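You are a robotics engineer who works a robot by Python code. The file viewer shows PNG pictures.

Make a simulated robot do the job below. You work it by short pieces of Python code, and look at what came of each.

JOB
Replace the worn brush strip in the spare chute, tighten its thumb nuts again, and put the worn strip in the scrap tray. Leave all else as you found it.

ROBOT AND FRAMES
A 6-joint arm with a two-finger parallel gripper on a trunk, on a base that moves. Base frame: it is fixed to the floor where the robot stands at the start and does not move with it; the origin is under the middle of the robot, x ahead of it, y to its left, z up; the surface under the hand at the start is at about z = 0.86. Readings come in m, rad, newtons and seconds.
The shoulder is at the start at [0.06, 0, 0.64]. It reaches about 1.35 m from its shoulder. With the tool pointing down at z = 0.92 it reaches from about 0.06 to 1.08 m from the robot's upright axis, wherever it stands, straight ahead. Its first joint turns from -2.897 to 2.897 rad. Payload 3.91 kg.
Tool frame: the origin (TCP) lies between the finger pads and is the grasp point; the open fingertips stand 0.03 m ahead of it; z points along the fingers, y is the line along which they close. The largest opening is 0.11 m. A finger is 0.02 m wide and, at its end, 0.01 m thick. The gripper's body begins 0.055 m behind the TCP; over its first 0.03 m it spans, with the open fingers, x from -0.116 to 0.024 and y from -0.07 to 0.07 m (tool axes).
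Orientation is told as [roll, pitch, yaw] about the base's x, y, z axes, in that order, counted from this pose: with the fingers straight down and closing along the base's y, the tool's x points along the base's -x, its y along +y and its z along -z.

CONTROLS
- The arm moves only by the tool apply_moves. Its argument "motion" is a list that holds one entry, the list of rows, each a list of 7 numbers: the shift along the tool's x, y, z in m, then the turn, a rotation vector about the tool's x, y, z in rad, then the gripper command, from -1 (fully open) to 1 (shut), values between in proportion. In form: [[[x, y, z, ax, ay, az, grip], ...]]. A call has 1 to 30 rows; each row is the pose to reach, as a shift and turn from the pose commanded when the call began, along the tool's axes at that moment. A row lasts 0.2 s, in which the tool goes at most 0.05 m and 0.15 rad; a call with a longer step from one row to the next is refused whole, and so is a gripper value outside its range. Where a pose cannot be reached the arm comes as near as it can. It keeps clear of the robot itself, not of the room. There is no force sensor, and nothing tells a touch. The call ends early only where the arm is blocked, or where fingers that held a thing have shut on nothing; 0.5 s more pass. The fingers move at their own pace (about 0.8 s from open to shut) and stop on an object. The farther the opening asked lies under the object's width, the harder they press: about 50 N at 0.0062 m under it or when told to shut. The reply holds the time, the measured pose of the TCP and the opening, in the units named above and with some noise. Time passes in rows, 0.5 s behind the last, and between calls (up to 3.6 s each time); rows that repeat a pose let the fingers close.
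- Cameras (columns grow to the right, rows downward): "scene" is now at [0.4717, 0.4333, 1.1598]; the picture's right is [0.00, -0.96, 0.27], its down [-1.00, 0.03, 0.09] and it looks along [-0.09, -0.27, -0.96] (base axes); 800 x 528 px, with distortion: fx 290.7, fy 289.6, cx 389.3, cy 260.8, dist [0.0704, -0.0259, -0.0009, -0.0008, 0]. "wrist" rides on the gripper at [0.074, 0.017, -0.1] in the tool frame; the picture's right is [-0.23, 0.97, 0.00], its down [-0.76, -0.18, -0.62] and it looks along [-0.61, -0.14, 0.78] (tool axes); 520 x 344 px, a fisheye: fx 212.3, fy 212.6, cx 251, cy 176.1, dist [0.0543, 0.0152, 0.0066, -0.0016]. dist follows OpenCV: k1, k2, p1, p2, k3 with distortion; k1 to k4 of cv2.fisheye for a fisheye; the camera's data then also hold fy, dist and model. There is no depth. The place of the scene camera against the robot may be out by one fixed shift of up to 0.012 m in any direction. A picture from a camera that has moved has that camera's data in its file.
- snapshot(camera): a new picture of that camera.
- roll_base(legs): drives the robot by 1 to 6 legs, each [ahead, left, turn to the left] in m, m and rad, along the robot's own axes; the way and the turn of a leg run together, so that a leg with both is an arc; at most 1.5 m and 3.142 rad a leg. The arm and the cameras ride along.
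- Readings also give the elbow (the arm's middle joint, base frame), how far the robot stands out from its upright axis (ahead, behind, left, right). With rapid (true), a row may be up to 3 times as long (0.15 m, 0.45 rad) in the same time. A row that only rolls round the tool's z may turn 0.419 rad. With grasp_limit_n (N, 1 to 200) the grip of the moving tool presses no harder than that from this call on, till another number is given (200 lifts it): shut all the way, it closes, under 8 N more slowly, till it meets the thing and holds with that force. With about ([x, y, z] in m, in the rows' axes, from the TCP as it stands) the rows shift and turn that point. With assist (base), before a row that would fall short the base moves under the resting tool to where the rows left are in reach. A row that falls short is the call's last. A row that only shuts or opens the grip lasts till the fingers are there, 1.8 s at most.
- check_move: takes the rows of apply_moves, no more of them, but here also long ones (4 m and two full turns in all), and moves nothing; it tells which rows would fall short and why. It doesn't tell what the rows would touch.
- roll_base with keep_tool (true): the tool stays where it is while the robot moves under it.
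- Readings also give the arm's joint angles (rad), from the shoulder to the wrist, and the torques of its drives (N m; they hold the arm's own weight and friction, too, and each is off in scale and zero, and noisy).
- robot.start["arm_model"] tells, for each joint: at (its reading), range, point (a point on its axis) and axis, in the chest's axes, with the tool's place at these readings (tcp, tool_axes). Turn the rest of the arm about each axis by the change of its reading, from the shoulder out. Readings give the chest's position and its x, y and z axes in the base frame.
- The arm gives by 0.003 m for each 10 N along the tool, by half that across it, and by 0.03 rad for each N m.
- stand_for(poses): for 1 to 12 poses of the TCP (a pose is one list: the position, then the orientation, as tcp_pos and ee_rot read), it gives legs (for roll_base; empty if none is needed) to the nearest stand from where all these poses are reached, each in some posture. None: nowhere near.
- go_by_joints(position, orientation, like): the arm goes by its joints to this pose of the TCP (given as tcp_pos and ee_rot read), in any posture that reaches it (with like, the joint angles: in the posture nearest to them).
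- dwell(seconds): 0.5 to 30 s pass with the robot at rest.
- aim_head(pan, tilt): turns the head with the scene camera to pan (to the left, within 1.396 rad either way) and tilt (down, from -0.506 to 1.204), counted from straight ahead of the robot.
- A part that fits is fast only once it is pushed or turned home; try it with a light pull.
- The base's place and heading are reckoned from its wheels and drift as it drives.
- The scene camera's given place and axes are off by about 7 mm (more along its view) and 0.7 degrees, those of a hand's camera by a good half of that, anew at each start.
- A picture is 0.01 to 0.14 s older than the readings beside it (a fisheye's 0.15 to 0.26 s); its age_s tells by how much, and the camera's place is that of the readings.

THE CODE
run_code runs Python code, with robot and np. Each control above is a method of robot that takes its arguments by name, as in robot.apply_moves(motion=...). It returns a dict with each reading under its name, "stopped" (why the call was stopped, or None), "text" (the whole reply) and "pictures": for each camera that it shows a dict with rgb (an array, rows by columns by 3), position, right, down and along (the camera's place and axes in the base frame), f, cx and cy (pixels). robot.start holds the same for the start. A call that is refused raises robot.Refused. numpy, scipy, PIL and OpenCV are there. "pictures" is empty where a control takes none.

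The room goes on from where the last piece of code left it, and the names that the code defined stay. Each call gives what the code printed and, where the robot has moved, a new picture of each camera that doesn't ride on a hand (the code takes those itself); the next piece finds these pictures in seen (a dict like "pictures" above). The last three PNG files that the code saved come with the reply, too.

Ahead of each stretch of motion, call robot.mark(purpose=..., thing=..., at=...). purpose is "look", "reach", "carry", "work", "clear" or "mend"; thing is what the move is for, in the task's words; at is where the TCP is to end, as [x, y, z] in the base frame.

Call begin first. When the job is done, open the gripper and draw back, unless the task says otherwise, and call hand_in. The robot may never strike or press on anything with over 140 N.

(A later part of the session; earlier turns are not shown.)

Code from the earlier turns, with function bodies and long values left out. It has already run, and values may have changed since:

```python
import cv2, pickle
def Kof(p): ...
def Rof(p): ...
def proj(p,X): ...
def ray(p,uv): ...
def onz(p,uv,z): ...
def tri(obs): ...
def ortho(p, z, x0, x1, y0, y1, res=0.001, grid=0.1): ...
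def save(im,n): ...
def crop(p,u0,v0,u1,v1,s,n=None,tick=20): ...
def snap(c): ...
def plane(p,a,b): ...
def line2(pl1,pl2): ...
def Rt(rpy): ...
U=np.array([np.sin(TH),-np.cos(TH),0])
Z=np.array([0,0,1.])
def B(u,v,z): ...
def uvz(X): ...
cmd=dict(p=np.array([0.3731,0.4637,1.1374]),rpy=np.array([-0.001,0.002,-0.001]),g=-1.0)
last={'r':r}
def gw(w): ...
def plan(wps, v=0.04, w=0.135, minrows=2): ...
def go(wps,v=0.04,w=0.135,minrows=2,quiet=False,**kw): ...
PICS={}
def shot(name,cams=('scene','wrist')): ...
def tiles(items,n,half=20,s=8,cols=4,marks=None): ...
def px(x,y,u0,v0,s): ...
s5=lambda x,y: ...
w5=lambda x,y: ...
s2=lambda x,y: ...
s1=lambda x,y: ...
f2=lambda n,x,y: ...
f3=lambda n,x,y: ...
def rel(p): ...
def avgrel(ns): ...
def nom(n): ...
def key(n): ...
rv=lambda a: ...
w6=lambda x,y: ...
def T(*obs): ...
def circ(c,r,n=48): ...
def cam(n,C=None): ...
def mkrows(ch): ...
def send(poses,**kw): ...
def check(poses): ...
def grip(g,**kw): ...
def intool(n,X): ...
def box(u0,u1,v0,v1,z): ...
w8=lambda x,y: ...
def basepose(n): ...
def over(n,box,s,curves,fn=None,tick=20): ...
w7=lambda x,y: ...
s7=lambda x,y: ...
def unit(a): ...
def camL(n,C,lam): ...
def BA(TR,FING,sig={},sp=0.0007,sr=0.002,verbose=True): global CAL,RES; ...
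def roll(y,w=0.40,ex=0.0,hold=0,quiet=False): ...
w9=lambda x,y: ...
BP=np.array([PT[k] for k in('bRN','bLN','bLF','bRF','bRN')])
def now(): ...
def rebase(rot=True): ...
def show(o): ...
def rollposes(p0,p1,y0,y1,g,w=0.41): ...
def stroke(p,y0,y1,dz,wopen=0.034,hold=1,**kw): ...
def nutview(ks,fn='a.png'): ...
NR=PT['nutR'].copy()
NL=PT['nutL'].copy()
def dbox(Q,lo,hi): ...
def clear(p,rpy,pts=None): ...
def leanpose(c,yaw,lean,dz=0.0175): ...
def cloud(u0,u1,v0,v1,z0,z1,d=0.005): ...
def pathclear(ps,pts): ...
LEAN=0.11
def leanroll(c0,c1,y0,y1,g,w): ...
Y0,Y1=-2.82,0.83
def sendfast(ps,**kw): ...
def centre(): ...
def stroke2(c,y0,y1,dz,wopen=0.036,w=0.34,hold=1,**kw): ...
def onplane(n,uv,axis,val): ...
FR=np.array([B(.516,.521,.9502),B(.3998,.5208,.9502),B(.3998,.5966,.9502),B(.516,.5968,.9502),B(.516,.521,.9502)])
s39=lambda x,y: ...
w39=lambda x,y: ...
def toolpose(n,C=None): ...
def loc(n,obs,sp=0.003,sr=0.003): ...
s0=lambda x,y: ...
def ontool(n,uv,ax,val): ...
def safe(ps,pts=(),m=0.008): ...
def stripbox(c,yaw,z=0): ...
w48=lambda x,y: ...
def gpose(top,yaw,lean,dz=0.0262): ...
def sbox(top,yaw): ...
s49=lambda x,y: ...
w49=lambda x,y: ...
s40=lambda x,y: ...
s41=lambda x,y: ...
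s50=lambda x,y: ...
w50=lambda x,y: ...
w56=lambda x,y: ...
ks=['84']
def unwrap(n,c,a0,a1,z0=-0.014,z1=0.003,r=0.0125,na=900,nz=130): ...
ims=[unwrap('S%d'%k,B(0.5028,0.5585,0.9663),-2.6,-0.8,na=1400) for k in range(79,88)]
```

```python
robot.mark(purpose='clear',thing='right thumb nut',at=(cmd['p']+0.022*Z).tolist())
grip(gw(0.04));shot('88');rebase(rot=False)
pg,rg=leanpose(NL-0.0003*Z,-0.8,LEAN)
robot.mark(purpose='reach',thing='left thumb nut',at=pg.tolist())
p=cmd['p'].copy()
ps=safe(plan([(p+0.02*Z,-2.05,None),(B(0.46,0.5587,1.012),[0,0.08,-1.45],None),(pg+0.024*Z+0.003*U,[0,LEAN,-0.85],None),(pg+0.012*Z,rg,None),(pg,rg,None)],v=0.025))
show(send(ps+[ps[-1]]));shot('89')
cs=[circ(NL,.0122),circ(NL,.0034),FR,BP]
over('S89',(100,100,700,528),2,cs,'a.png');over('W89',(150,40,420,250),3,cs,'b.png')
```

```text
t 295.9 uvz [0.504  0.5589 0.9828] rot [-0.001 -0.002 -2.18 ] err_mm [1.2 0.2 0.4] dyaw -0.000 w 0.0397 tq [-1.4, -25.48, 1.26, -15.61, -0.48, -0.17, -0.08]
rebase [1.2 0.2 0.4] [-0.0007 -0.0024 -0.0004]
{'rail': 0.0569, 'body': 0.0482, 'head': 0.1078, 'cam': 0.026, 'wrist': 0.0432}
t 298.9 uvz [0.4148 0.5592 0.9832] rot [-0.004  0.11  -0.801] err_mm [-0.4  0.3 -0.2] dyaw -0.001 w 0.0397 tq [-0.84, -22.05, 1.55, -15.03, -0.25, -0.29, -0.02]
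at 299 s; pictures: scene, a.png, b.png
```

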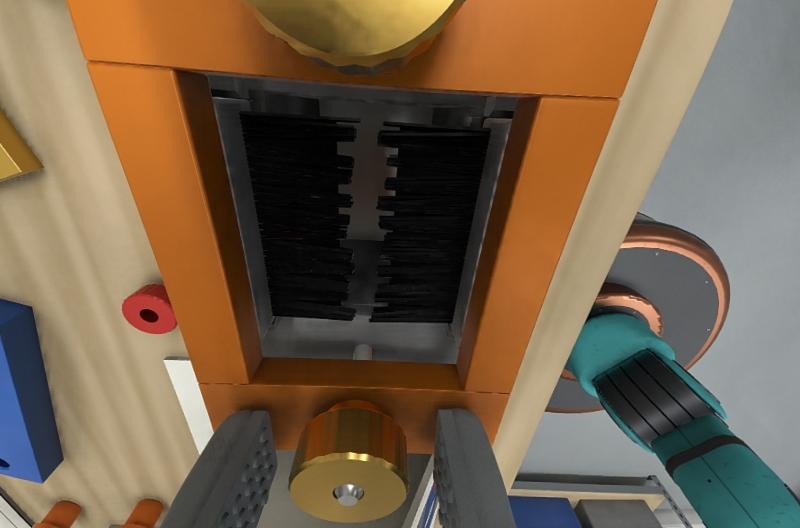

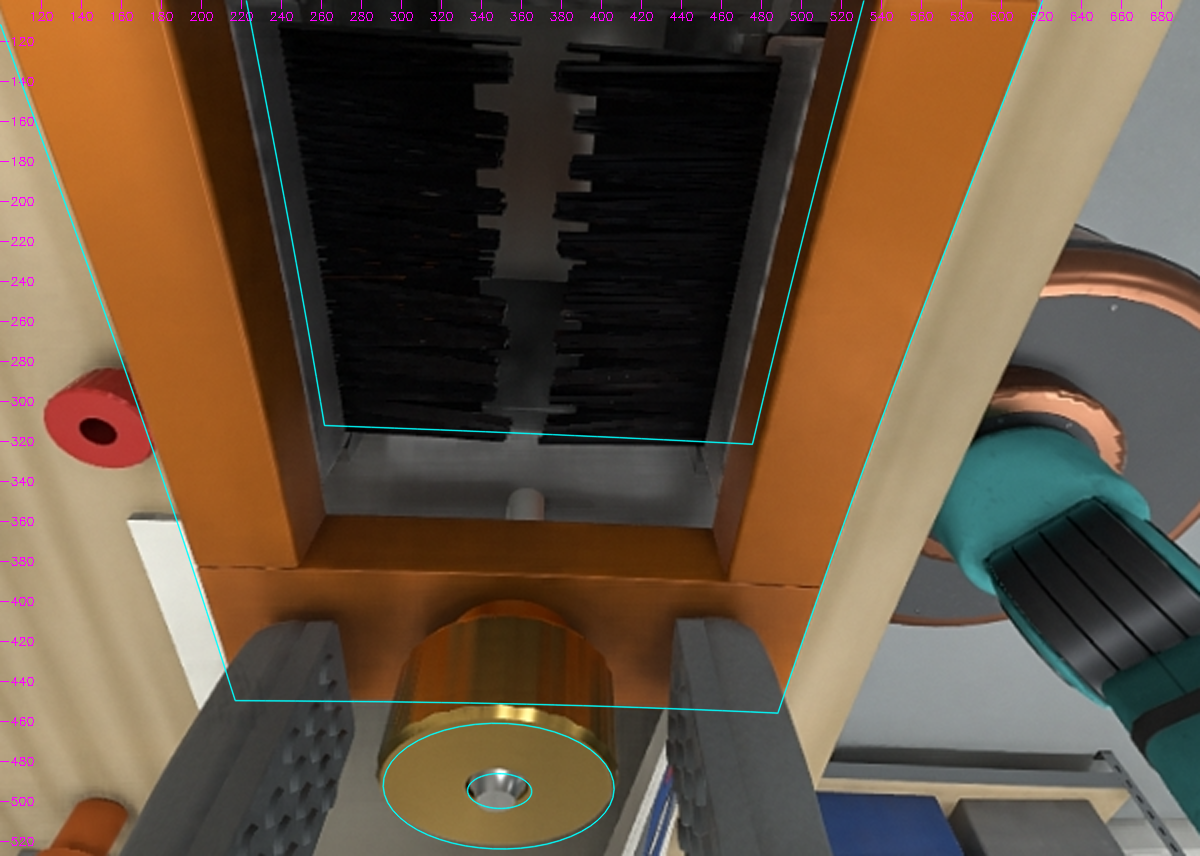

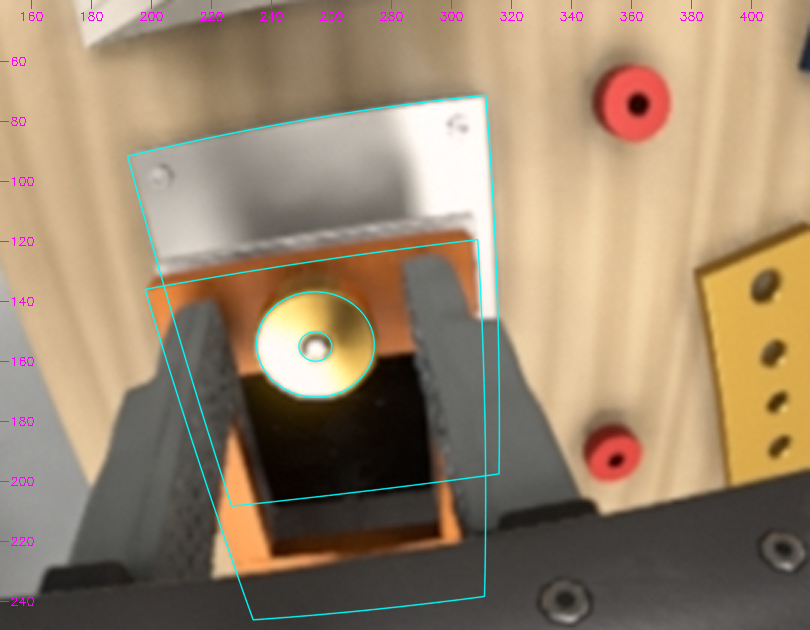

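```python
print(cmd, uvz(cmd['p']), LEAN, Y0, Y1, NL)
```

```text
{'p': array([0.6943, 0.0515, 0.9834]), 'rpy': array([ 0.  ,  0.11, -0.8 ]), 'g': 0.2727272727272727} [0.4152 0.5588 0.9834] 0.11 -2.82 0.83 [0.6925 0.0533 0.9664]
at 299 s; pictures: none, as the robot has not moved
```

```python
c=centre()
robot.mark(purpose='work',thing='left thumb nut',at=list(map(float,leanpose(c,-1.6,LEAN)[0])))
grip(1.0); shot('90')
o=send(leanroll(c,c,-0.8,-1.6,1.0,0.14)); show(o); shot('91')
save(np.vstack([unwrap('S'+k,NL,-2.4,0.0) for k in ('89','90','91')]),'a.png')
nutview(['90','91'],'b.png')
```

```text
t 299.5 uvz [0.4148 0.5591 0.983 ] rot [-0.004  0.11  -0.801] err_mm [-0.4  0.3 -0.4] dyaw -0.001 w 0.0247 tq [-1.79, -22.97, 1.44, -15.29, -0.26, 0.26, -0.15]
t 301.5 uvz [0.4143 0.5577 0.9828] rot [-0.     0.112 -1.583] err_mm [-0.2  0.7 -0.6] dyaw 0.017 w 0.0246 tq [0.74, -20.71, 1.66, -14.32, -0.59, -0.28, 0.22]
at 301 s; pictures: scene, a.png, b.png
```

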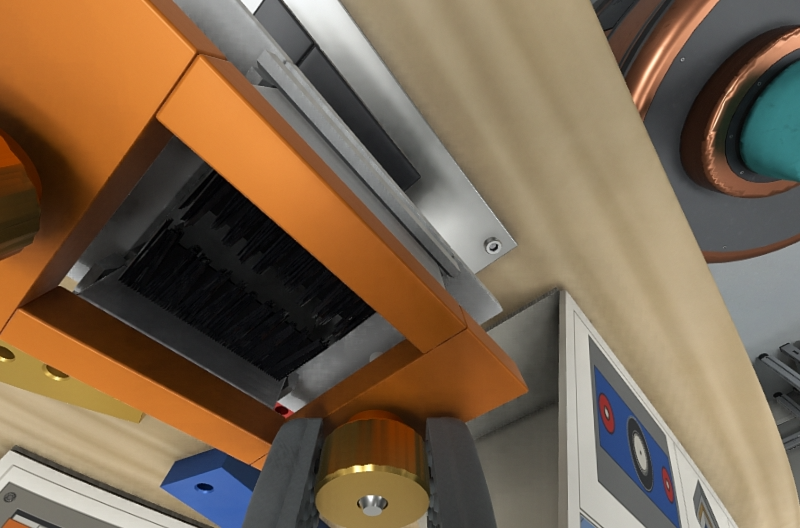

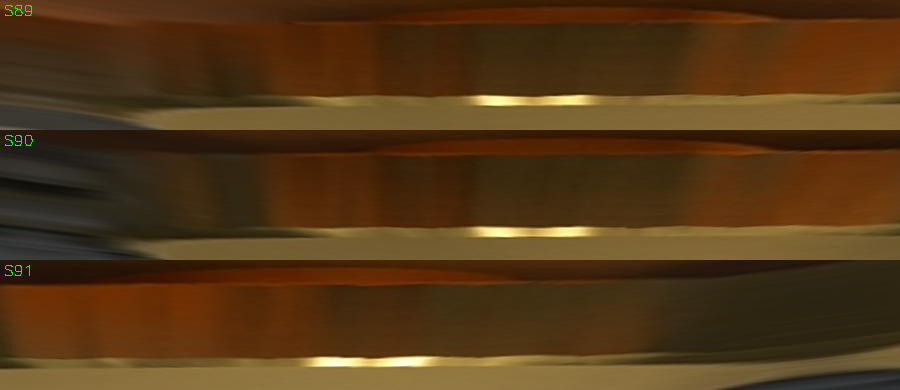

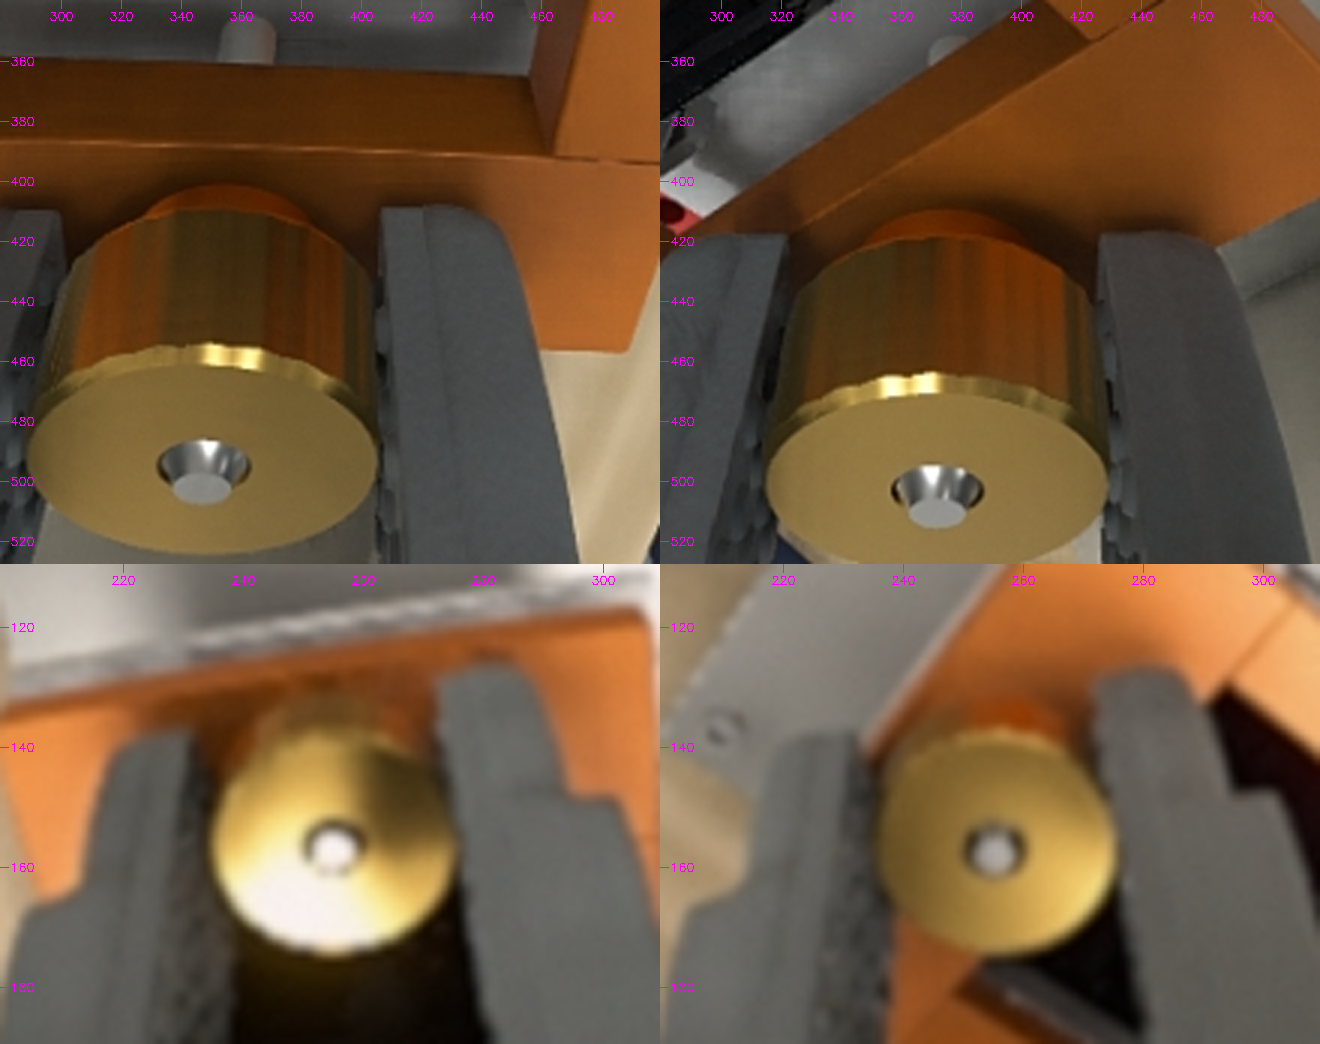

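```python
for k in list(range(78,92)):
    n='S%d'%k
    if n not in PICS: continue
    p=PICS[n];R=Rt(p['rpy'])
    print(n,np.round(p['rpy'],3),p['head'],np.round(R.T@(np.array(p['position'])-p['tcp']),4),np.round(R.T@np.array(p['along']),3),np.round(R.T@np.array(p['right']),3),p['w'],p.get('age_s'))
print(last['r']['text'])
```

```text
S78 [ 0.001  0.    -2.703] [0.002, 0.37] [-0.0684  0.0001 -0.0179] [0.361 0.    0.932] [-0.002 -1.     0.001] 0.0242 0.09
S79 [-0.006 -0.005 -1.196] [0.002, 0.37] [-0.0677 -0.0001 -0.0181] [0.361 0.003 0.932] [ 0.001 -1.     0.002] 0.0241 0.073
S80 [-0.005 -0.003 -1.287] [0.002, 0.37] [-0.0676 -0.0002 -0.0182] [0.36  0.002 0.933] [ 0.002 -1.     0.001] 0.0241 0.091
S81 [-0.003 -0.003 -1.387] [0.002, 0.37] [-0.0677 -0.0001 -0.0182] [0.36  0.001 0.933] [-0.    -1.     0.001] 0.0241 0.092
S82 [-0.007 -0.005 -1.512] [0.002, 0.37] [-0.0677 -0.0002 -0.0181] [0.362 0.003 0.932] [-0.001 -1.     0.003] 0.0241 0.077
S83 [-0.003 -0.005 -1.628] [0.002, 0.37] [-0.0677 -0.0004 -0.0182] [0.361 0.001 0.933] [ 0.001 -1.     0.001] 0.0241 0.096
S84 [-0.005 -0.006 -1.738] [0.002, 0.37] [-0.0678 -0.0005 -0.0181] [0.361 0.001 0.933] [ 0.001 -1.     0.001] 0.0241 0.08
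S85 [-0.001 -0.001 -1.882] [0.002, 0.37] [-0.0687  0.0006 -0.0192] [0.362 0.    0.932] [ 0. -1. -0.] 0.0245 0.098
S86 [-0.004 -0.001 -2.021] [0.002, 0.37] [-0.0687  0.0005 -0.0193] [0.361 0.    0.933] [-0. -1.  0.] 0.0249 0.083
S87 [ 0.001 -0.002 -2.171] [0.002, 0.37] [-0.0693 -0.0009 -0.019 ] [ 0.361 -0.     0.933] [ 0.    -1.    -0.001] 0.025 0.101
S88 [-0.002 -0.003 -2.181] [0.002, 0.37] [-0.0692  0.0004 -0.019 ] [0.361 0.002 0.933] [ 0.    -1.     0.002] 0.0397 0.086
S89 [-0.007  0.11  -0.799] [0.002, 0.37] [-0.0687 -0.0004 -0.0178] [0.361 0.004 0.933] [ 0.002 -1.     0.004] 0.0397 0.075
S90 [-0.005  0.11  -0.804] [0.002, 0.37] [-0.0686 -0.0001 -0.0178] [0.36  0.    0.933] [-0.002 -1.     0.001] 0.0247 0.077
S91 [-0.002  0.113 -1.583] [0.002, 0.37] [-0.0679 -0.0003 -0.0181] [0.36  0.002 0.933] [ 0.001 -1.     0.002] 0.0246 0.097
time: 301.5
tcp_pos: [0.693, 0.0514, 0.9832]
ee_rot: [-0.002, 0.113, -1.583]
grip_width: 0.0246
joint angles: [-0.045, 0.059, 0.0, 1.667, 0.113, 1.407, 1.611]
joint torques: [0.74, -20.71, 1.66, -14.32, -0.59, -0.28, 0.22]
elbow: [0.1402, 0.004, 1.2303]
joints allow a turn about the tool's z of: [1.396, -4.538]
robot x, y, heading: [0.0007, 0.0021, -0.002]
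stands out: [0.749, 0.305, 0.305, 0.305]
chest position: [0.0615, -0.0003, 0.6395]
chest axes: [[1.0, 0.0001, -0.0033], [-0.0001, 1.0, -0.0003], [0.0033, 0.0003, 1.0]]
head pan, tilt: [0.002, 0.37]
at 301 s; pictures: none, as the robot has not moved
```

```python
ks=[78,79,82,85,87,88,89,90,91]
for k in ks:
    p=PICS['S%d'%k];print(k,p['cx'],p['cy'],p['f'],p['rgb'].shape)
ims=[crop(PICS['S%d'%k],250,340,520,528,1.6) for k in ks]
save(np.vstack([np.hstack(ims[i:i+3]) for i in (0,3,6)]),'a.png')
shot('92')
save(np.vstack([PICS['S90']['rgb'],PICS['S92']['rgb']]),'b.png')
save(np.hstack([PICS['W90']['rgb'],PICS['W92']['rgb']]),'c.png')
```

```text
78 389.3 260.8 290.7 (528, 800, 3)
79 389.3 260.8 290.7 (528, 800, 3)
82 389.3 260.8 290.7 (528, 800, 3)
85 389.3 260.8 290.7 (528, 800, 3)
87 389.3 260.8 290.7 (528, 800, 3)
88 389.3 260.8 290.7 (528, 800, 3)
89 389.3 260.8 290.7 (528, 800, 3)
90 389.3 260.8 290.7 (528, 800, 3)
91 389.3 260.8 290.7 (528, 800, 3)
at 301 s; pictures: a.png, b.png, c.png
```

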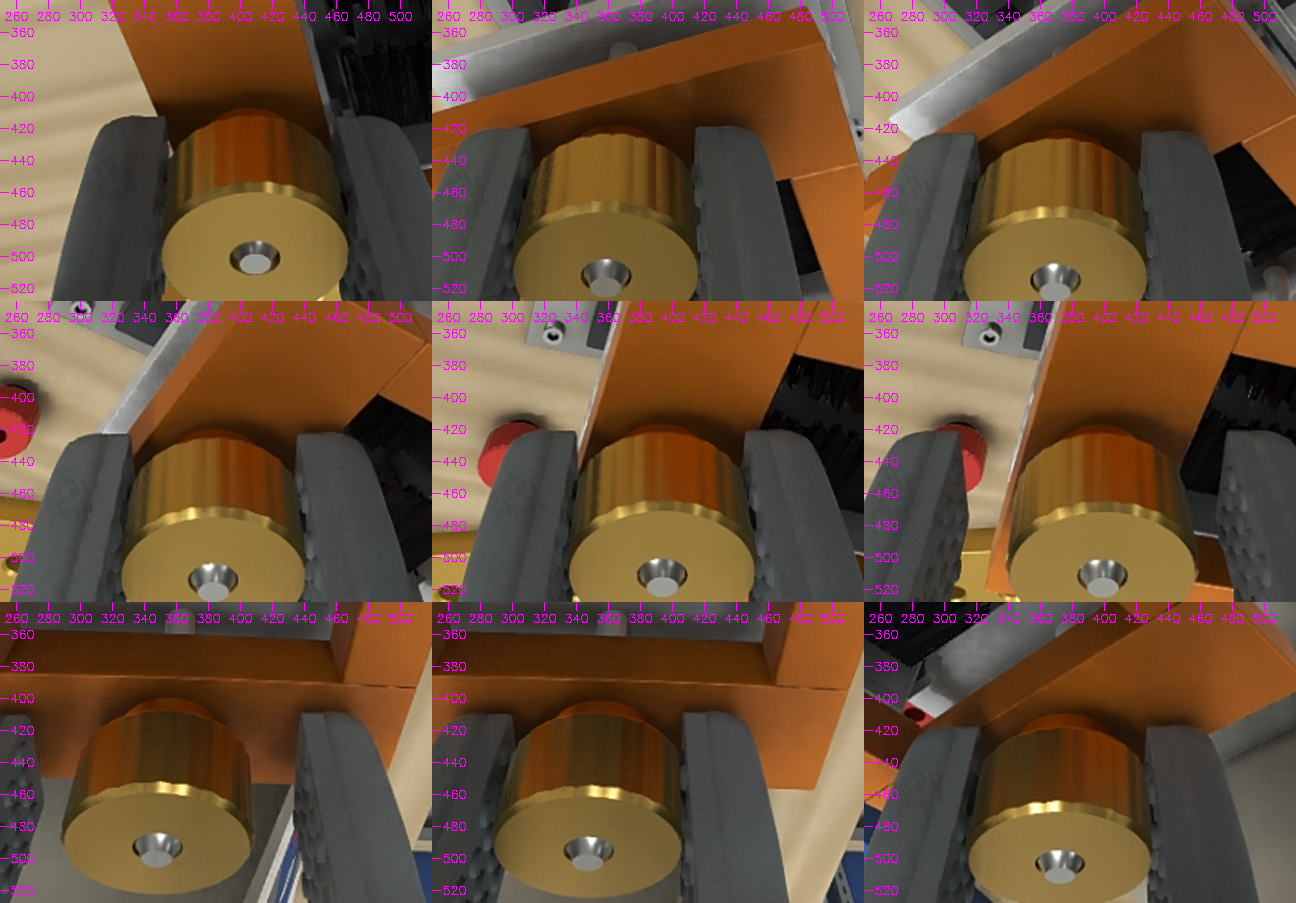

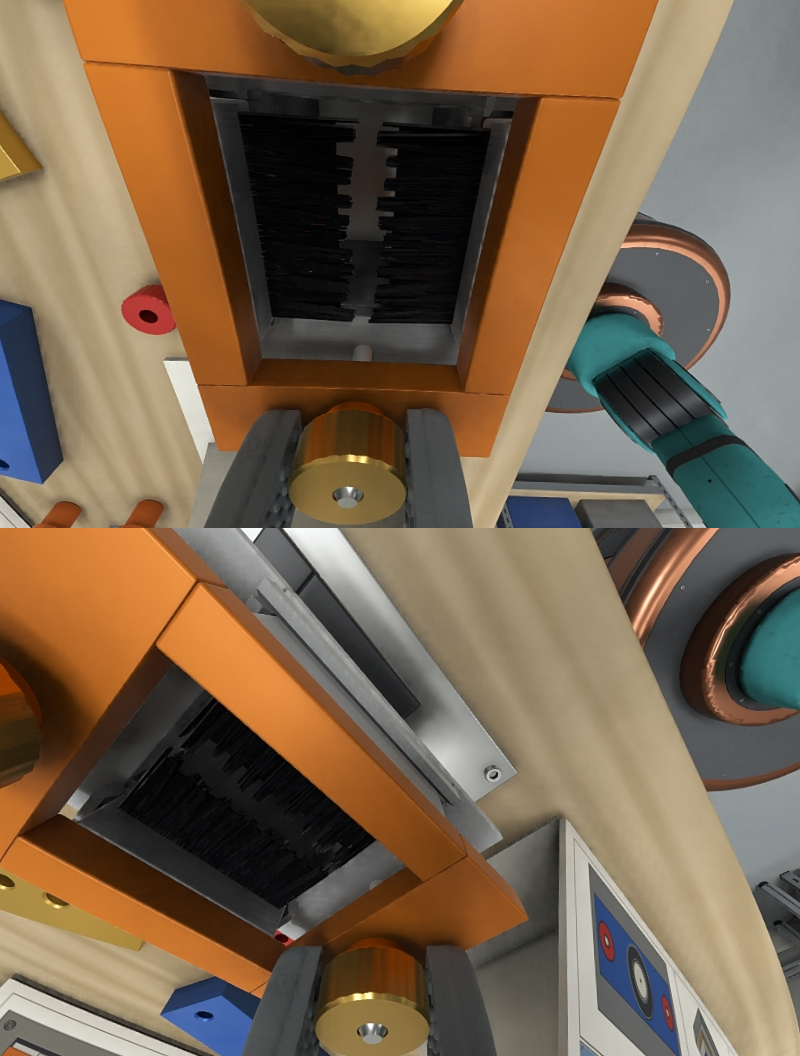

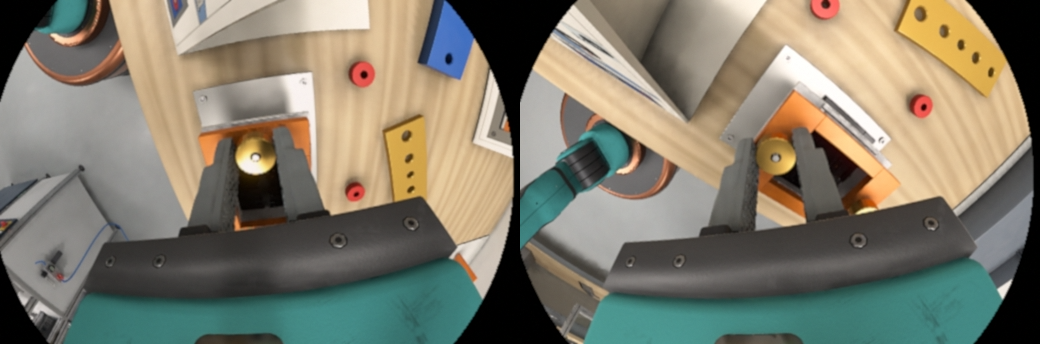

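```python
o=send(leanroll(c,c,-1.6,-1.88,1.0,0.14)); show(o); shot('93')
save(np.vstack([unwrap('S'+k,NL,-2.8,-0.6) for k in ('91','92','93')]),'a.png')
nutview(['92','93'],'b.png')
```

```text
t 302.5 uvz [0.4144 0.5566 0.9827] rot [ 0.     0.112 -1.874] err_mm [ 0.5  0.  -0.7] dyaw 0.006 w 0.0245 tq [-1.68, -21.98, 1.28, -15.79, -0.28, -0.05, -0.1]
at 303 s; pictures: scene, a.png, b.png
```

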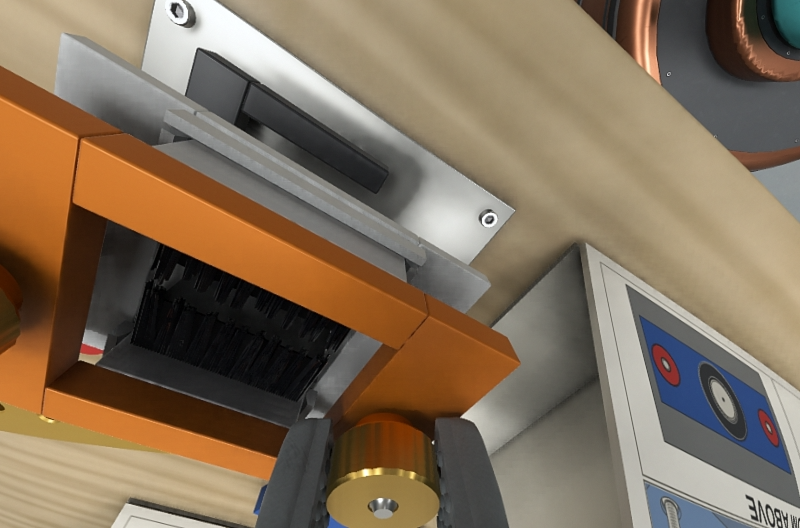

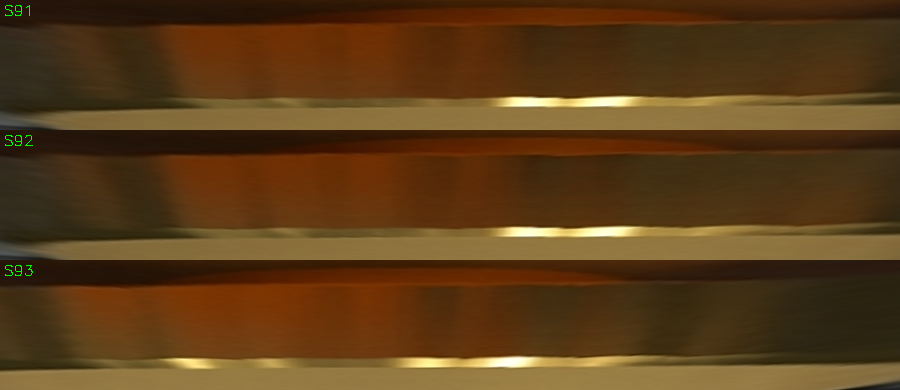

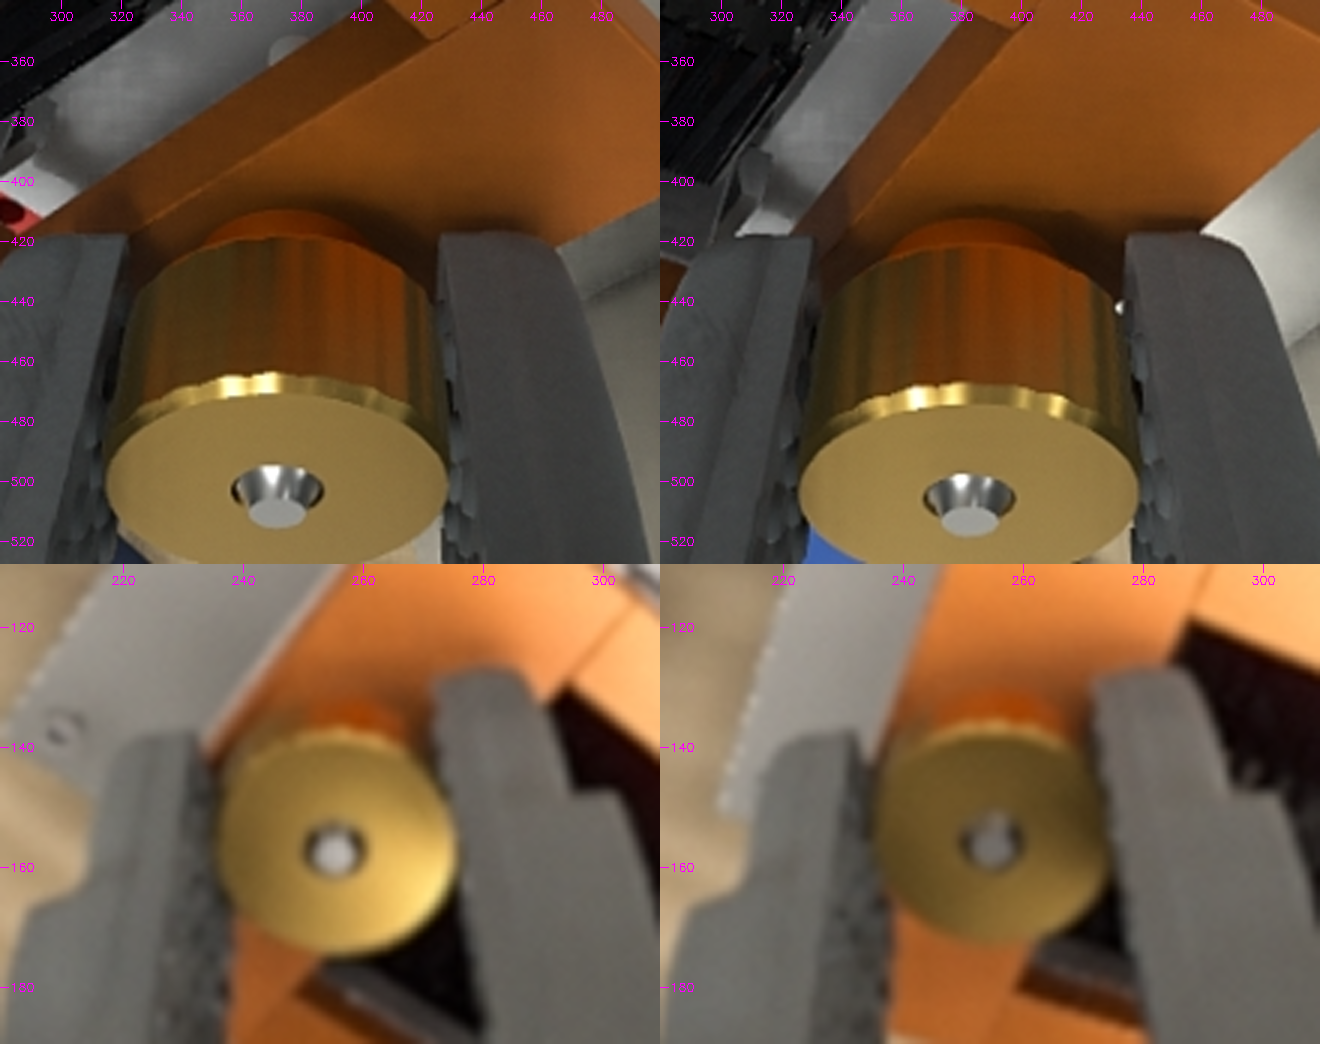

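```python
y=-1.88
for k in (94,95,96):
    y-=0.14
    o=send([leanpose(c,y,LEAN)+(1.0,)]); show(o); shot(str(k))
save(np.vstack([unwrap('S'+k,NL,-3.2,-1.0) for k in ('92','93','94','95','96')]),'a.png')
nutview(['94','96'],'b.png')
```

```text
t 303.3 uvz [0.4139 0.5569 0.9828] rot [ 0.     0.111 -2.005] err_mm [ 0.2  0.5 -0.6] dyaw 0.015 w 0.0244 tq [-1.23, -21.19, 1.74, -15.85, 0.03, 0.09, 0.21]
t 304.0 uvz [0.4138 0.5565 0.9829] rot [ 0.     0.11  -2.143] err_mm [ 0.4  0.2 -0.5] dyaw 0.017 w 0.0243 tq [-1.24, -22.18, 2.03, -15.25, -0.22, -0.14, 0.17]
t 304.7 uvz [0.4135 0.5559 0.9829] rot [ 0.001  0.11  -2.287] err_mm [ 0.4 -0.3 -0.5] dyaw 0.013 w 0.0244 tq [-2.13, -20.43, 1.98, -14.6, -0.19, -0.01, 0.07]
at 305 s; pictures: scene, a.png, b.png
```

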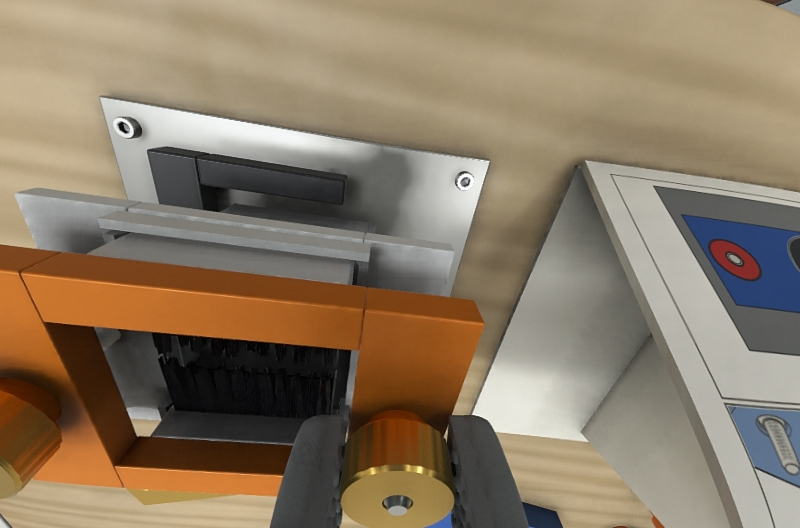

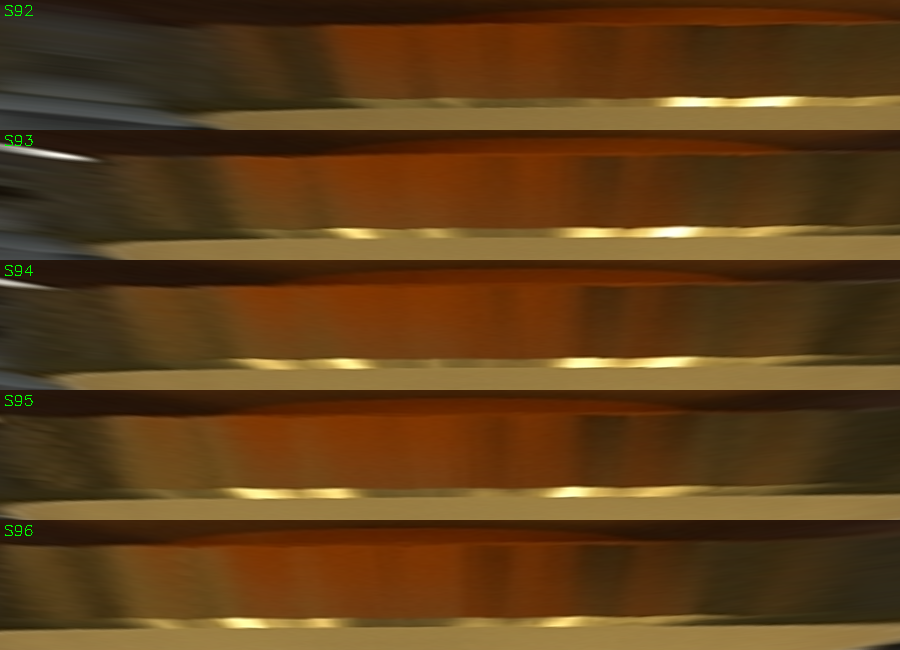

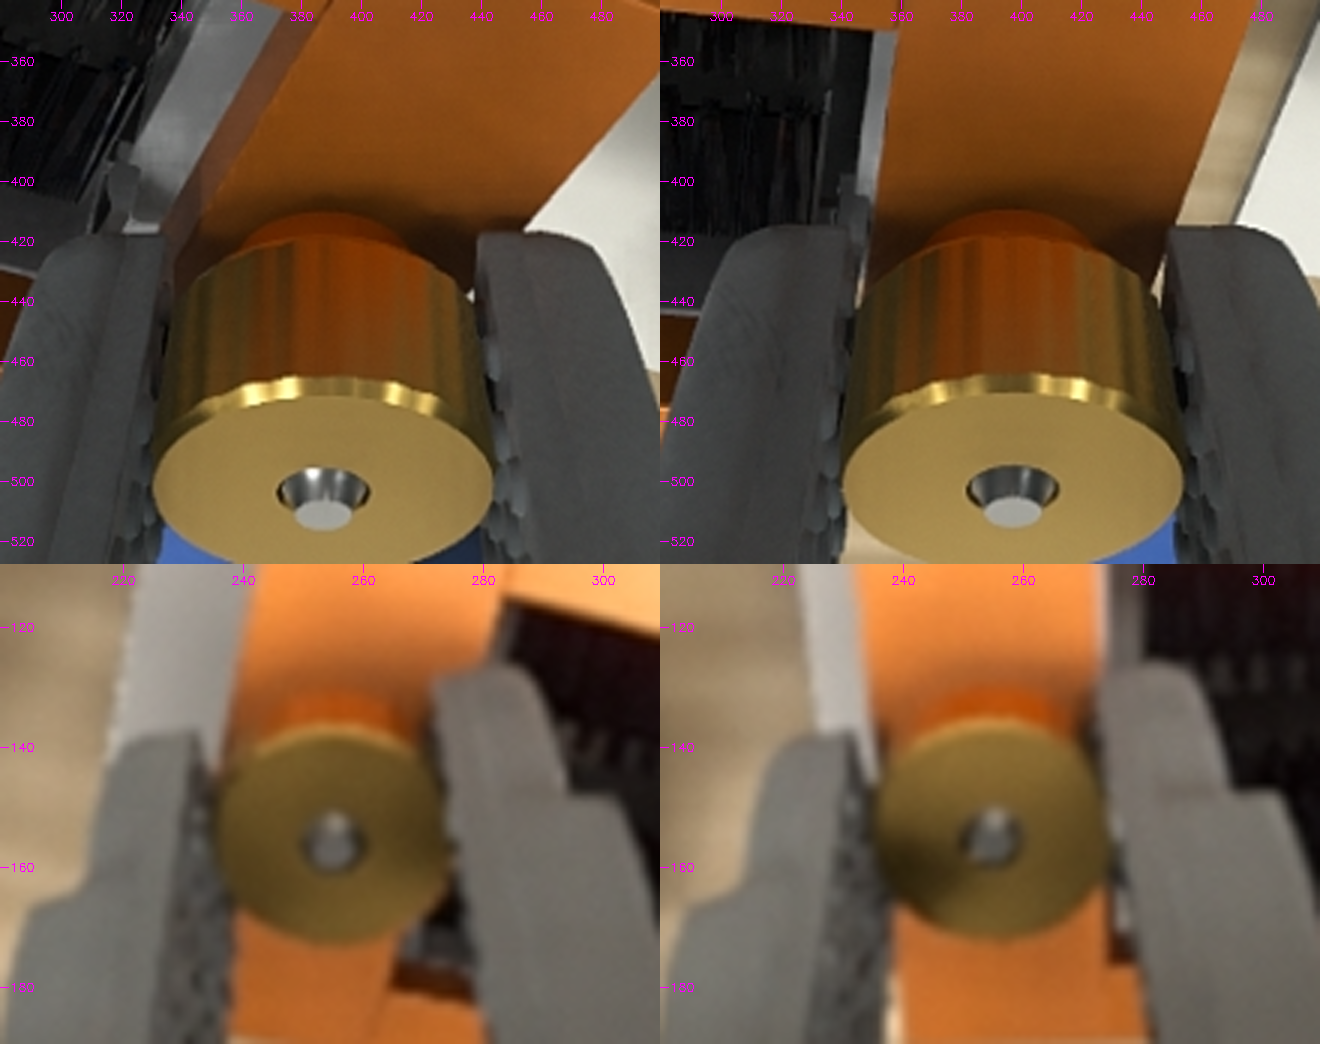

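```python
for n,p in PICS.items():
    if n[0]!='S' or 'tcp' not in p: continue
    t=uvz(p['tcp'])
    if abs(t[1]-0.559)<0.02 and t[2]<1.03 and (abs(t[0]-0.413)<0.02 or abs(t[0]-0.503)<0.02):
        print(n,np.round(t,4),np.round(p['rpy'],2),p.get('w'))
def enh(im):
    g=cv2.cvtColor(im,cv2.COLOR_RGB2GRAY).astype(float);g=np.clip((g-20)*3,0,255).astype(np.uint8);return np.dstack([g]*3)
save(np.vstack([enh(unwrap('S'+k,NL,-2.8,-1.0,z0=-0.0145,z1=-0.006,nz=140,na=1100)) for k in ('92','93','94','95','96')]),'a.png')
```

```text
S6 [0.5026 0.559  1.007 ] [-0.   -0.   -2.45] 0.0512
S7 [0.5027 0.5609 0.9814] [ 0.  -0.  -2.6] 0.0243
S8 [0.5021 0.5579 0.9826] [-0.  0. -1.] 0.0242
S9 [0.5035 0.5575 0.9826] [0.   0.01 0.89] 0.0242
S10 [0.5042 0.5583 0.982 ] [0.  0.  2.7] 0.0242
S11 [0.5052 0.5607 0.9821] [ 0.   0.  -2.7] 0.0363
S12 [0.5036 0.5585 0.9826] [-0.  -0.  -2.7] 0.0243
S13 [0.5035 0.5585 0.9837] [0.  0.  2.7] 0.0242
S14 [0.5035 0.5586 0.9837] [ 0.  -0.   2.7] 0.0242
S15 [0.5026 0.5586 0.9848] [-0.  -0.   2.7] 0.0248
S16 [0.5029 0.5589 0.9864] [ 0.  -0.   2.7] 0.0247
S17 [0.5024 0.5594 0.9891] [ 0.   -0.01  2.7 ] 0.0244
S18 [0.5022 0.559  1.006 ] [ 0.   -0.01  2.7 ] 0.0244
S22 [0.4129 0.5564 1.0079] [-0.    0.11 -2.75] 0.0403
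S23 [0.4127 0.5567 0.9835] [-0.    0.11 -2.75] 0.0242
S24 [0.4127 0.561  0.9834] [-0.    0.11  0.8 ] 0.0245
S25 [0.4115 0.5605 0.9842] [0.   0.12 0.83] 0.0242
S26 [0.4126 0.5618 0.9847] [0.   0.11 0.83] 0.024
S27 [0.4115 0.5602 0.9861] [-0.    0.11  0.83] 0.0242
S28 [0.412  0.5605 0.9879] [0.   0.12 0.83] 0.0243
S29 [0.412  0.5613 0.9874] [0.   0.12 0.83] 0.0239
S30 [0.4134 0.5603 0.9893] [0.01 0.11 0.83] 0.0242
S61 [0.4119 0.5612 1.0055] [0.   0.11 0.83] 0.0248
S62 [0.4128 0.5605 0.9874] [0.   0.11 0.83] 0.0248
S63 [0.4115 0.557  0.9882] [ 0.    0.11 -2.82] 0.0248
S64 [0.4129 0.5568 0.9862] [-0.    0.11 -2.82] 0.0244
S65 [0.4112 0.557  0.9858] [-0.    0.11 -2.82] 0.0247
S66 [0.4118 0.556  0.9853] [ 0.    0.11 -2.81] 0.0245
S67 [0.4133 0.5573 0.9848] [ 0.    0.11 -2.82] 0.0248
S68 [0.412  0.5562 0.9837] [ 0.    0.11 -2.82] 0.0248
S69 [0.4118 0.5569 0.9831] [-0.    0.11 -2.82] 0.0247
S70 [0.4121 0.555  0.9836] [-0.    0.11 -2.82] 0.0398
S73 [0.5019 0.5582 1.0041] [-0.  -0.   2.7] 0.0243
S74 [0.5045 0.5592 0.9869] [-0.  -0.   2.7] 0.0243
S75 [0.5037 0.5595 0.9868] [ 0.   0.  -2.7] 0.0243
S76 [0.5038 0.56   0.9859] [ 0.   0.  -2.7] 0.0248
S77 [0.503  0.5591 0.9843] [ 0.   0.  -2.7] 0.0247
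S78 [0.503  0.5591 0.9838] [ 0.   0.  -2.7] 0.0242
S79 [0.5042 0.5586 0.9829] [-0.01 -0.   -1.2 ] 0.0241
S80 [0.5043 0.5585 0.9829] [-0.   -0.   -1.29] 0.0241
S81 [0.5042 0.5584 0.9829] [-0.   -0.   -1.39] 0.0241
S82 [0.5042 0.5584 0.9829] [-0.01 -0.   -1.51] 0.0241
S83 [0.5041 0.5584 0.9829] [-0.   -0.   -1.63] 0.0241
S84 [0.5041 0.5584 0.9829] [-0.   -0.01 -1.74] 0.0241
S85 [0.5025 0.5587 0.9816] [-0.   -0.   -1.88] 0.0245
S86 [0.5025 0.559  0.9816] [-0.   -0.   -2.02] 0.0249
S87 [0.5036 0.5603 0.9819] [ 0.   -0.   -2.17] 0.025
S88 [0.5032 0.5601 0.9821] [-0.   -0.   -2.18] 0.0397
S89 [0.414  0.5592 0.9838] [-0.01  0.11 -0.8 ] 0.0397
S90 [0.4141 0.5591 0.9836] [-0.    0.11 -0.8 ] 0.0247
S91 [0.4144 0.5578 0.9832] [-0.    0.11 -1.58] 0.0246
S92 [0.4144 0.5578 0.9832] [-0.    0.11 -1.58] 0.0246
S93 [0.4142 0.5565 0.9831] [ 0.    0.11 -1.87] 0.0245
S94 [0.4138 0.5568 0.9831] [-0.    0.11 -2.  ] 0.0244
S95 [0.4137 0.5565 0.9832] [ 0.    0.11 -2.14] 0.0243
S96 [0.413  0.5571 0.9833] [-0.    0.11 -2.29] 0.0244
at 305 s; pictures: a.png
```

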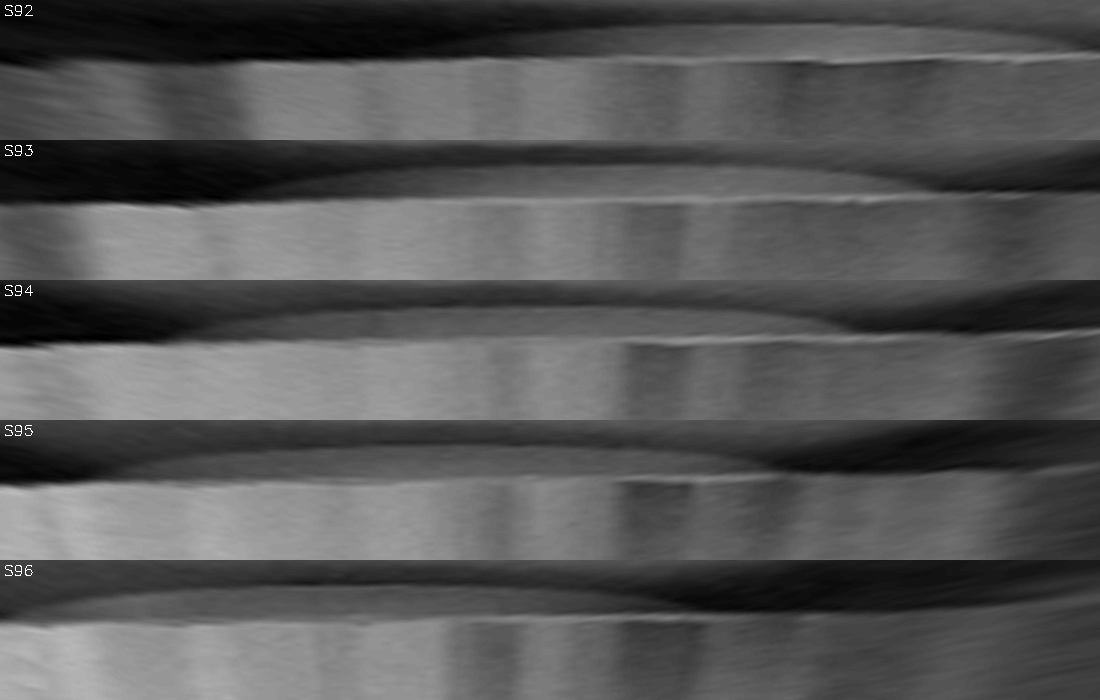

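```python
def topview(n,cN,half=0.014,N=420):
    p=PICS[n];y=p['rpy'][2];d=np.array([np.cos(y),np.sin(y),0]);e=np.array([-d[1],d[0],0])
    s=np.linspace(-half,half,N);A,Bb=np.meshgrid(s,s)
    P=cN-A.reshape(-1,1)*e-Bb.reshape(-1,1)*d
    uv=proj(cam(n),P).astype(np.float32).reshape(N,N,2);im=cv2.remap(p['rgb'],uv[...,0],uv[...,1],cv2.INTER_CUBIC)
    return im
def lab(im,t):
    im=im.copy();cv2.putText(im,t,(3,15),0,0.5,(0,255,0),1);return im
L=['S23','S69','S90','S92','S96'];Rr=['S7','S78','S79','S84','S87']
save(np.vstack([np.hstack([lab(topview(n,NL,0.006,260),n) for n in L]),np.hstack([lab(topview(n,NR,0.006,260),n) for n in Rr])]),'a.png')
save(np.vstack([enh(unwrap('S'+k,NL,-2.0,-0.2,z0=-0.0145,z1=0.001,nz=200,na=1100)) for k in ('89','90','91','92')]),'b.png')
```

```text
at 305 s; pictures: a.png, b.png
```

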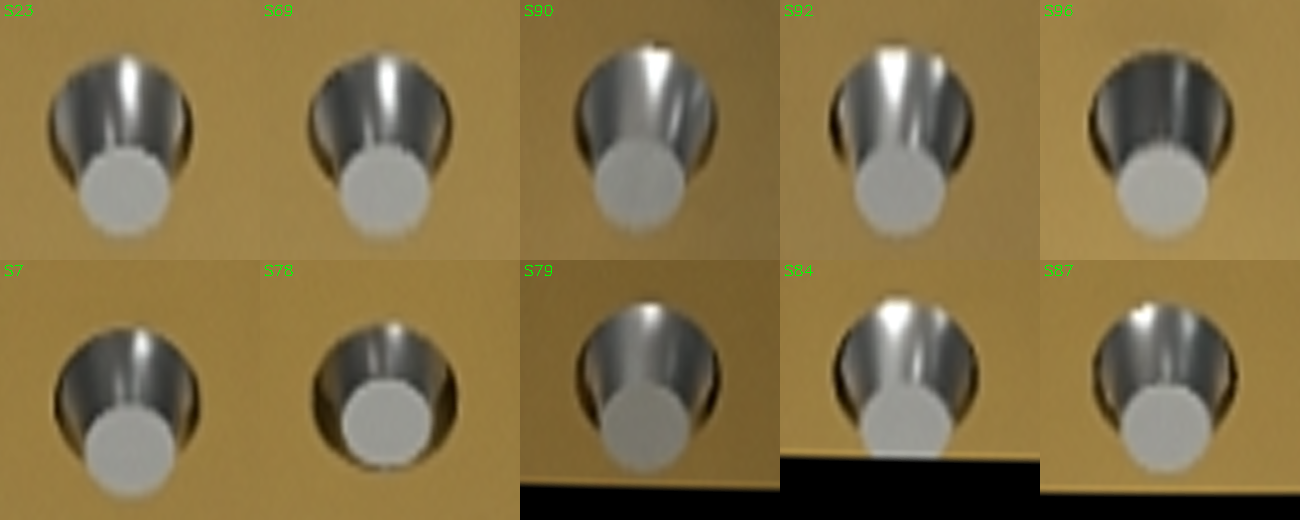

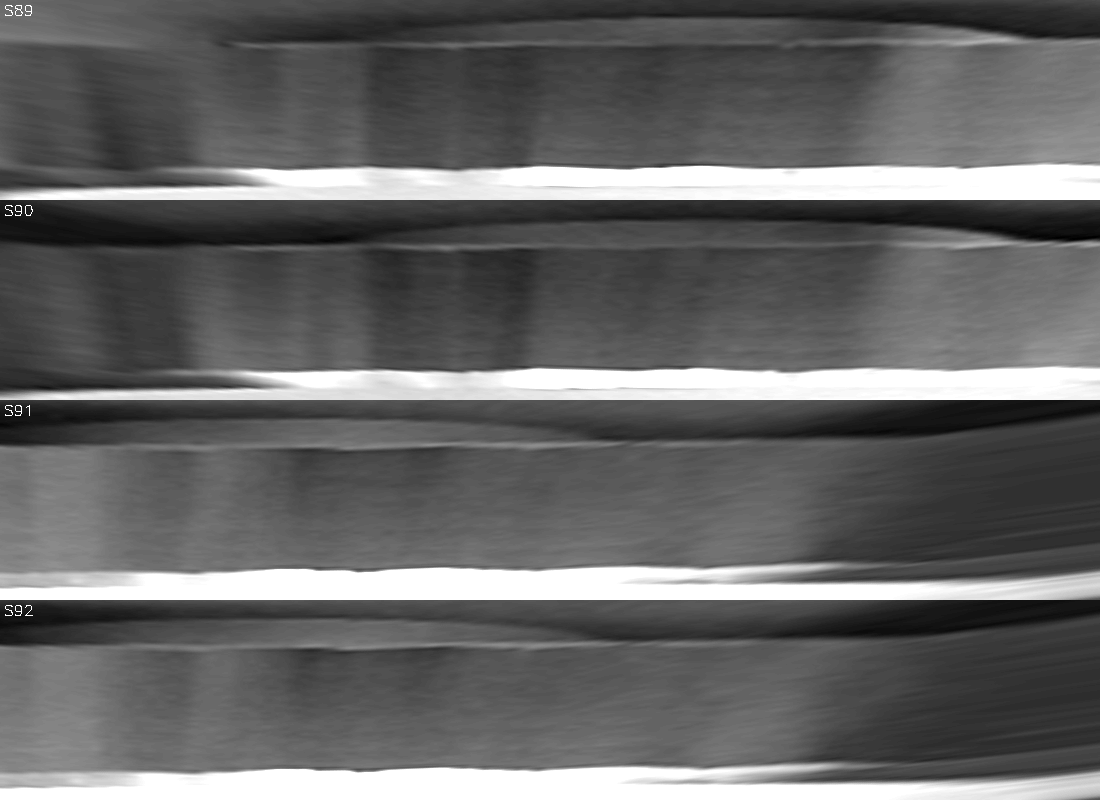

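```python
from scipy.optimize import least_squares
from scipy.ndimage import map_coordinates, gaussian_filter
def edgefit(f,c0,r0,angs,dr,sign):
    c0=np.array(c0,float)
    for it in range(3):
        pts=[]
        for a in angs:
            rr=np.linspace(r0-dr,r0+dr,121);d=np.array([np.cos(a),np.sin(a)])
            P=c0+rr[:,None]*d;v=map_coordinates(f,[P[:,1],P[:,0]],order=1);g=sign*np.gradient(v);i=np.argmax(g)
            w=np.clip(g-0.6*g[i],0,None);pts.append(c0+d*(rr*w).sum()/max(w.sum(),1e-9))
        pts=np.array(pts)
        s=least_squares(lambda q:np.linalg.norm(pts-q[:2],axis=1)-q[2],[*c0,r0],loss='soft_l1',f_scale=0.5);c0=s.x[:2];r0=s.x[2]
    return s.x,np.std(s.fun)
def prot(n,cN,h0,s0):
    im=topview(n,cN,0.006,260).astype(float)
    yel=gaussian_filter(im[...,0]-im[...,2],1.0)
    H,eh=edgefit(yel,h0,72,np.linspace(np.pi-0.45,2*np.pi+0.45,60),10,1)
    S,es=edgefit(yel,s0,45,np.linspace(0.25,np.pi-0.25,40),10,1)
    S2,es2=edgefit(gaussian_filter(im[...,2],1.0),s0,45,np.linspace(0,2*np.pi,80),8,-1)
    C=cam(n);pos=np.array(C['position']) if isinstance(C,dict) else None
    d=pos-cN;te=d[2]/np.linalg.norm(d[:2])
    off=(S2[1]-H[1])*0.012/259
    hgt=off*d[2]/(np.linalg.norm(d[:2])+off)
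    print(n,np.round(H,1),round(eh,2),np.round(S2,1),round(es2,2),'tan %.3f'%te,'protrusion mm %.3f'%(1000*hgt))
for n,h,s in [('S23',(121,127),(125,191)),('S69',(120,126),(124,191)),('S90',(126,120),(119,186)),('S92',(122,120),(120,190)),('S93',(122,121),(121,190)),('S94',(122,121),(121,190)),('S95',(122,121),(121,190)),('S96',(121,123),(122,191))]: prot(n,NL,h,s)
for n,h,s in [('S7',(127,142),(130,191)),('S78',(125,138),(127,163)),('S79',(128,117),(125,166)),('S86',(125,115),(126,168)),('S87',(125,115),(126,168)),('S88',(125,115),(126,168))]: prot(n,NR,h,s)
```

```text
S23 [120.2 128.6  71.3] 1.02 [124.  190.5  44.9] 1.03 tan 0.452 protrusion mm 1.247
S69 [119.7 125.6  70.7] 1.25 [124.2 189.8  45.4] 1.18 tan 0.452 protrusion mm 1.293
S90 [125.4 117.2  69.1] 1.56 [118.6 183.4  45.5] 0.92 tan 0.451 protrusion mm 1.327
S92 [121.  121.1  71.2] 1.07 [119.5 188.7  45.4] 2.2 tan 0.431 protrusion mm 1.299
S93 [119.6 122.4  70.1] 1.32 [120.4 191.3  45.7] 1.05 tan 0.426 protrusion mm 1.304
S94 [119.6 126.7  71.3] 1.15 [119.7 193.6  45.8] 1.23 tan 0.433 protrusion mm 1.288
S95 [119.4 124.1  70.9] 0.81 [121.  190.6  45.5] 0.98 tan 0.434 protrusion mm 1.286
S96 [120.6 124.   71.3] 0.88 [122.1 189.6  45.6] 0.72 tan 0.434 protrusion mm 1.270
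S7 [126.9 142.1  72.8] 0.84 [129.5 189.9  45.5] 0.56 tan 0.569 protrusion mm 1.223
S78 [123.9 138.5  72.3] 1.07 [126.2 162.4  44.5] 1.05 tan 0.580 protrusion mm 0.632
S79 [127.6 115.9  71. ] 0.76 [124.1 166.2  44.8] 5.33 tan 0.551 protrusion mm 1.244
S86 [124.6 114.9  71.4] 0.72 [125.3 167.7  44.7] 2.22 tan 0.545 protrusion mm 1.291
S87 [123.8 116.8  71.8] 0.7 [125.5 167.3  44.7] 0.83 tan 0.552 protrusion mm 1.250
S88 [126.9 129.1  71.8] 0.57 [129.3 180.5  44.7] 0.79 tan 0.555 protrusion mm 1.281
at 305 s; pictures: none, as the robot has not moved
```

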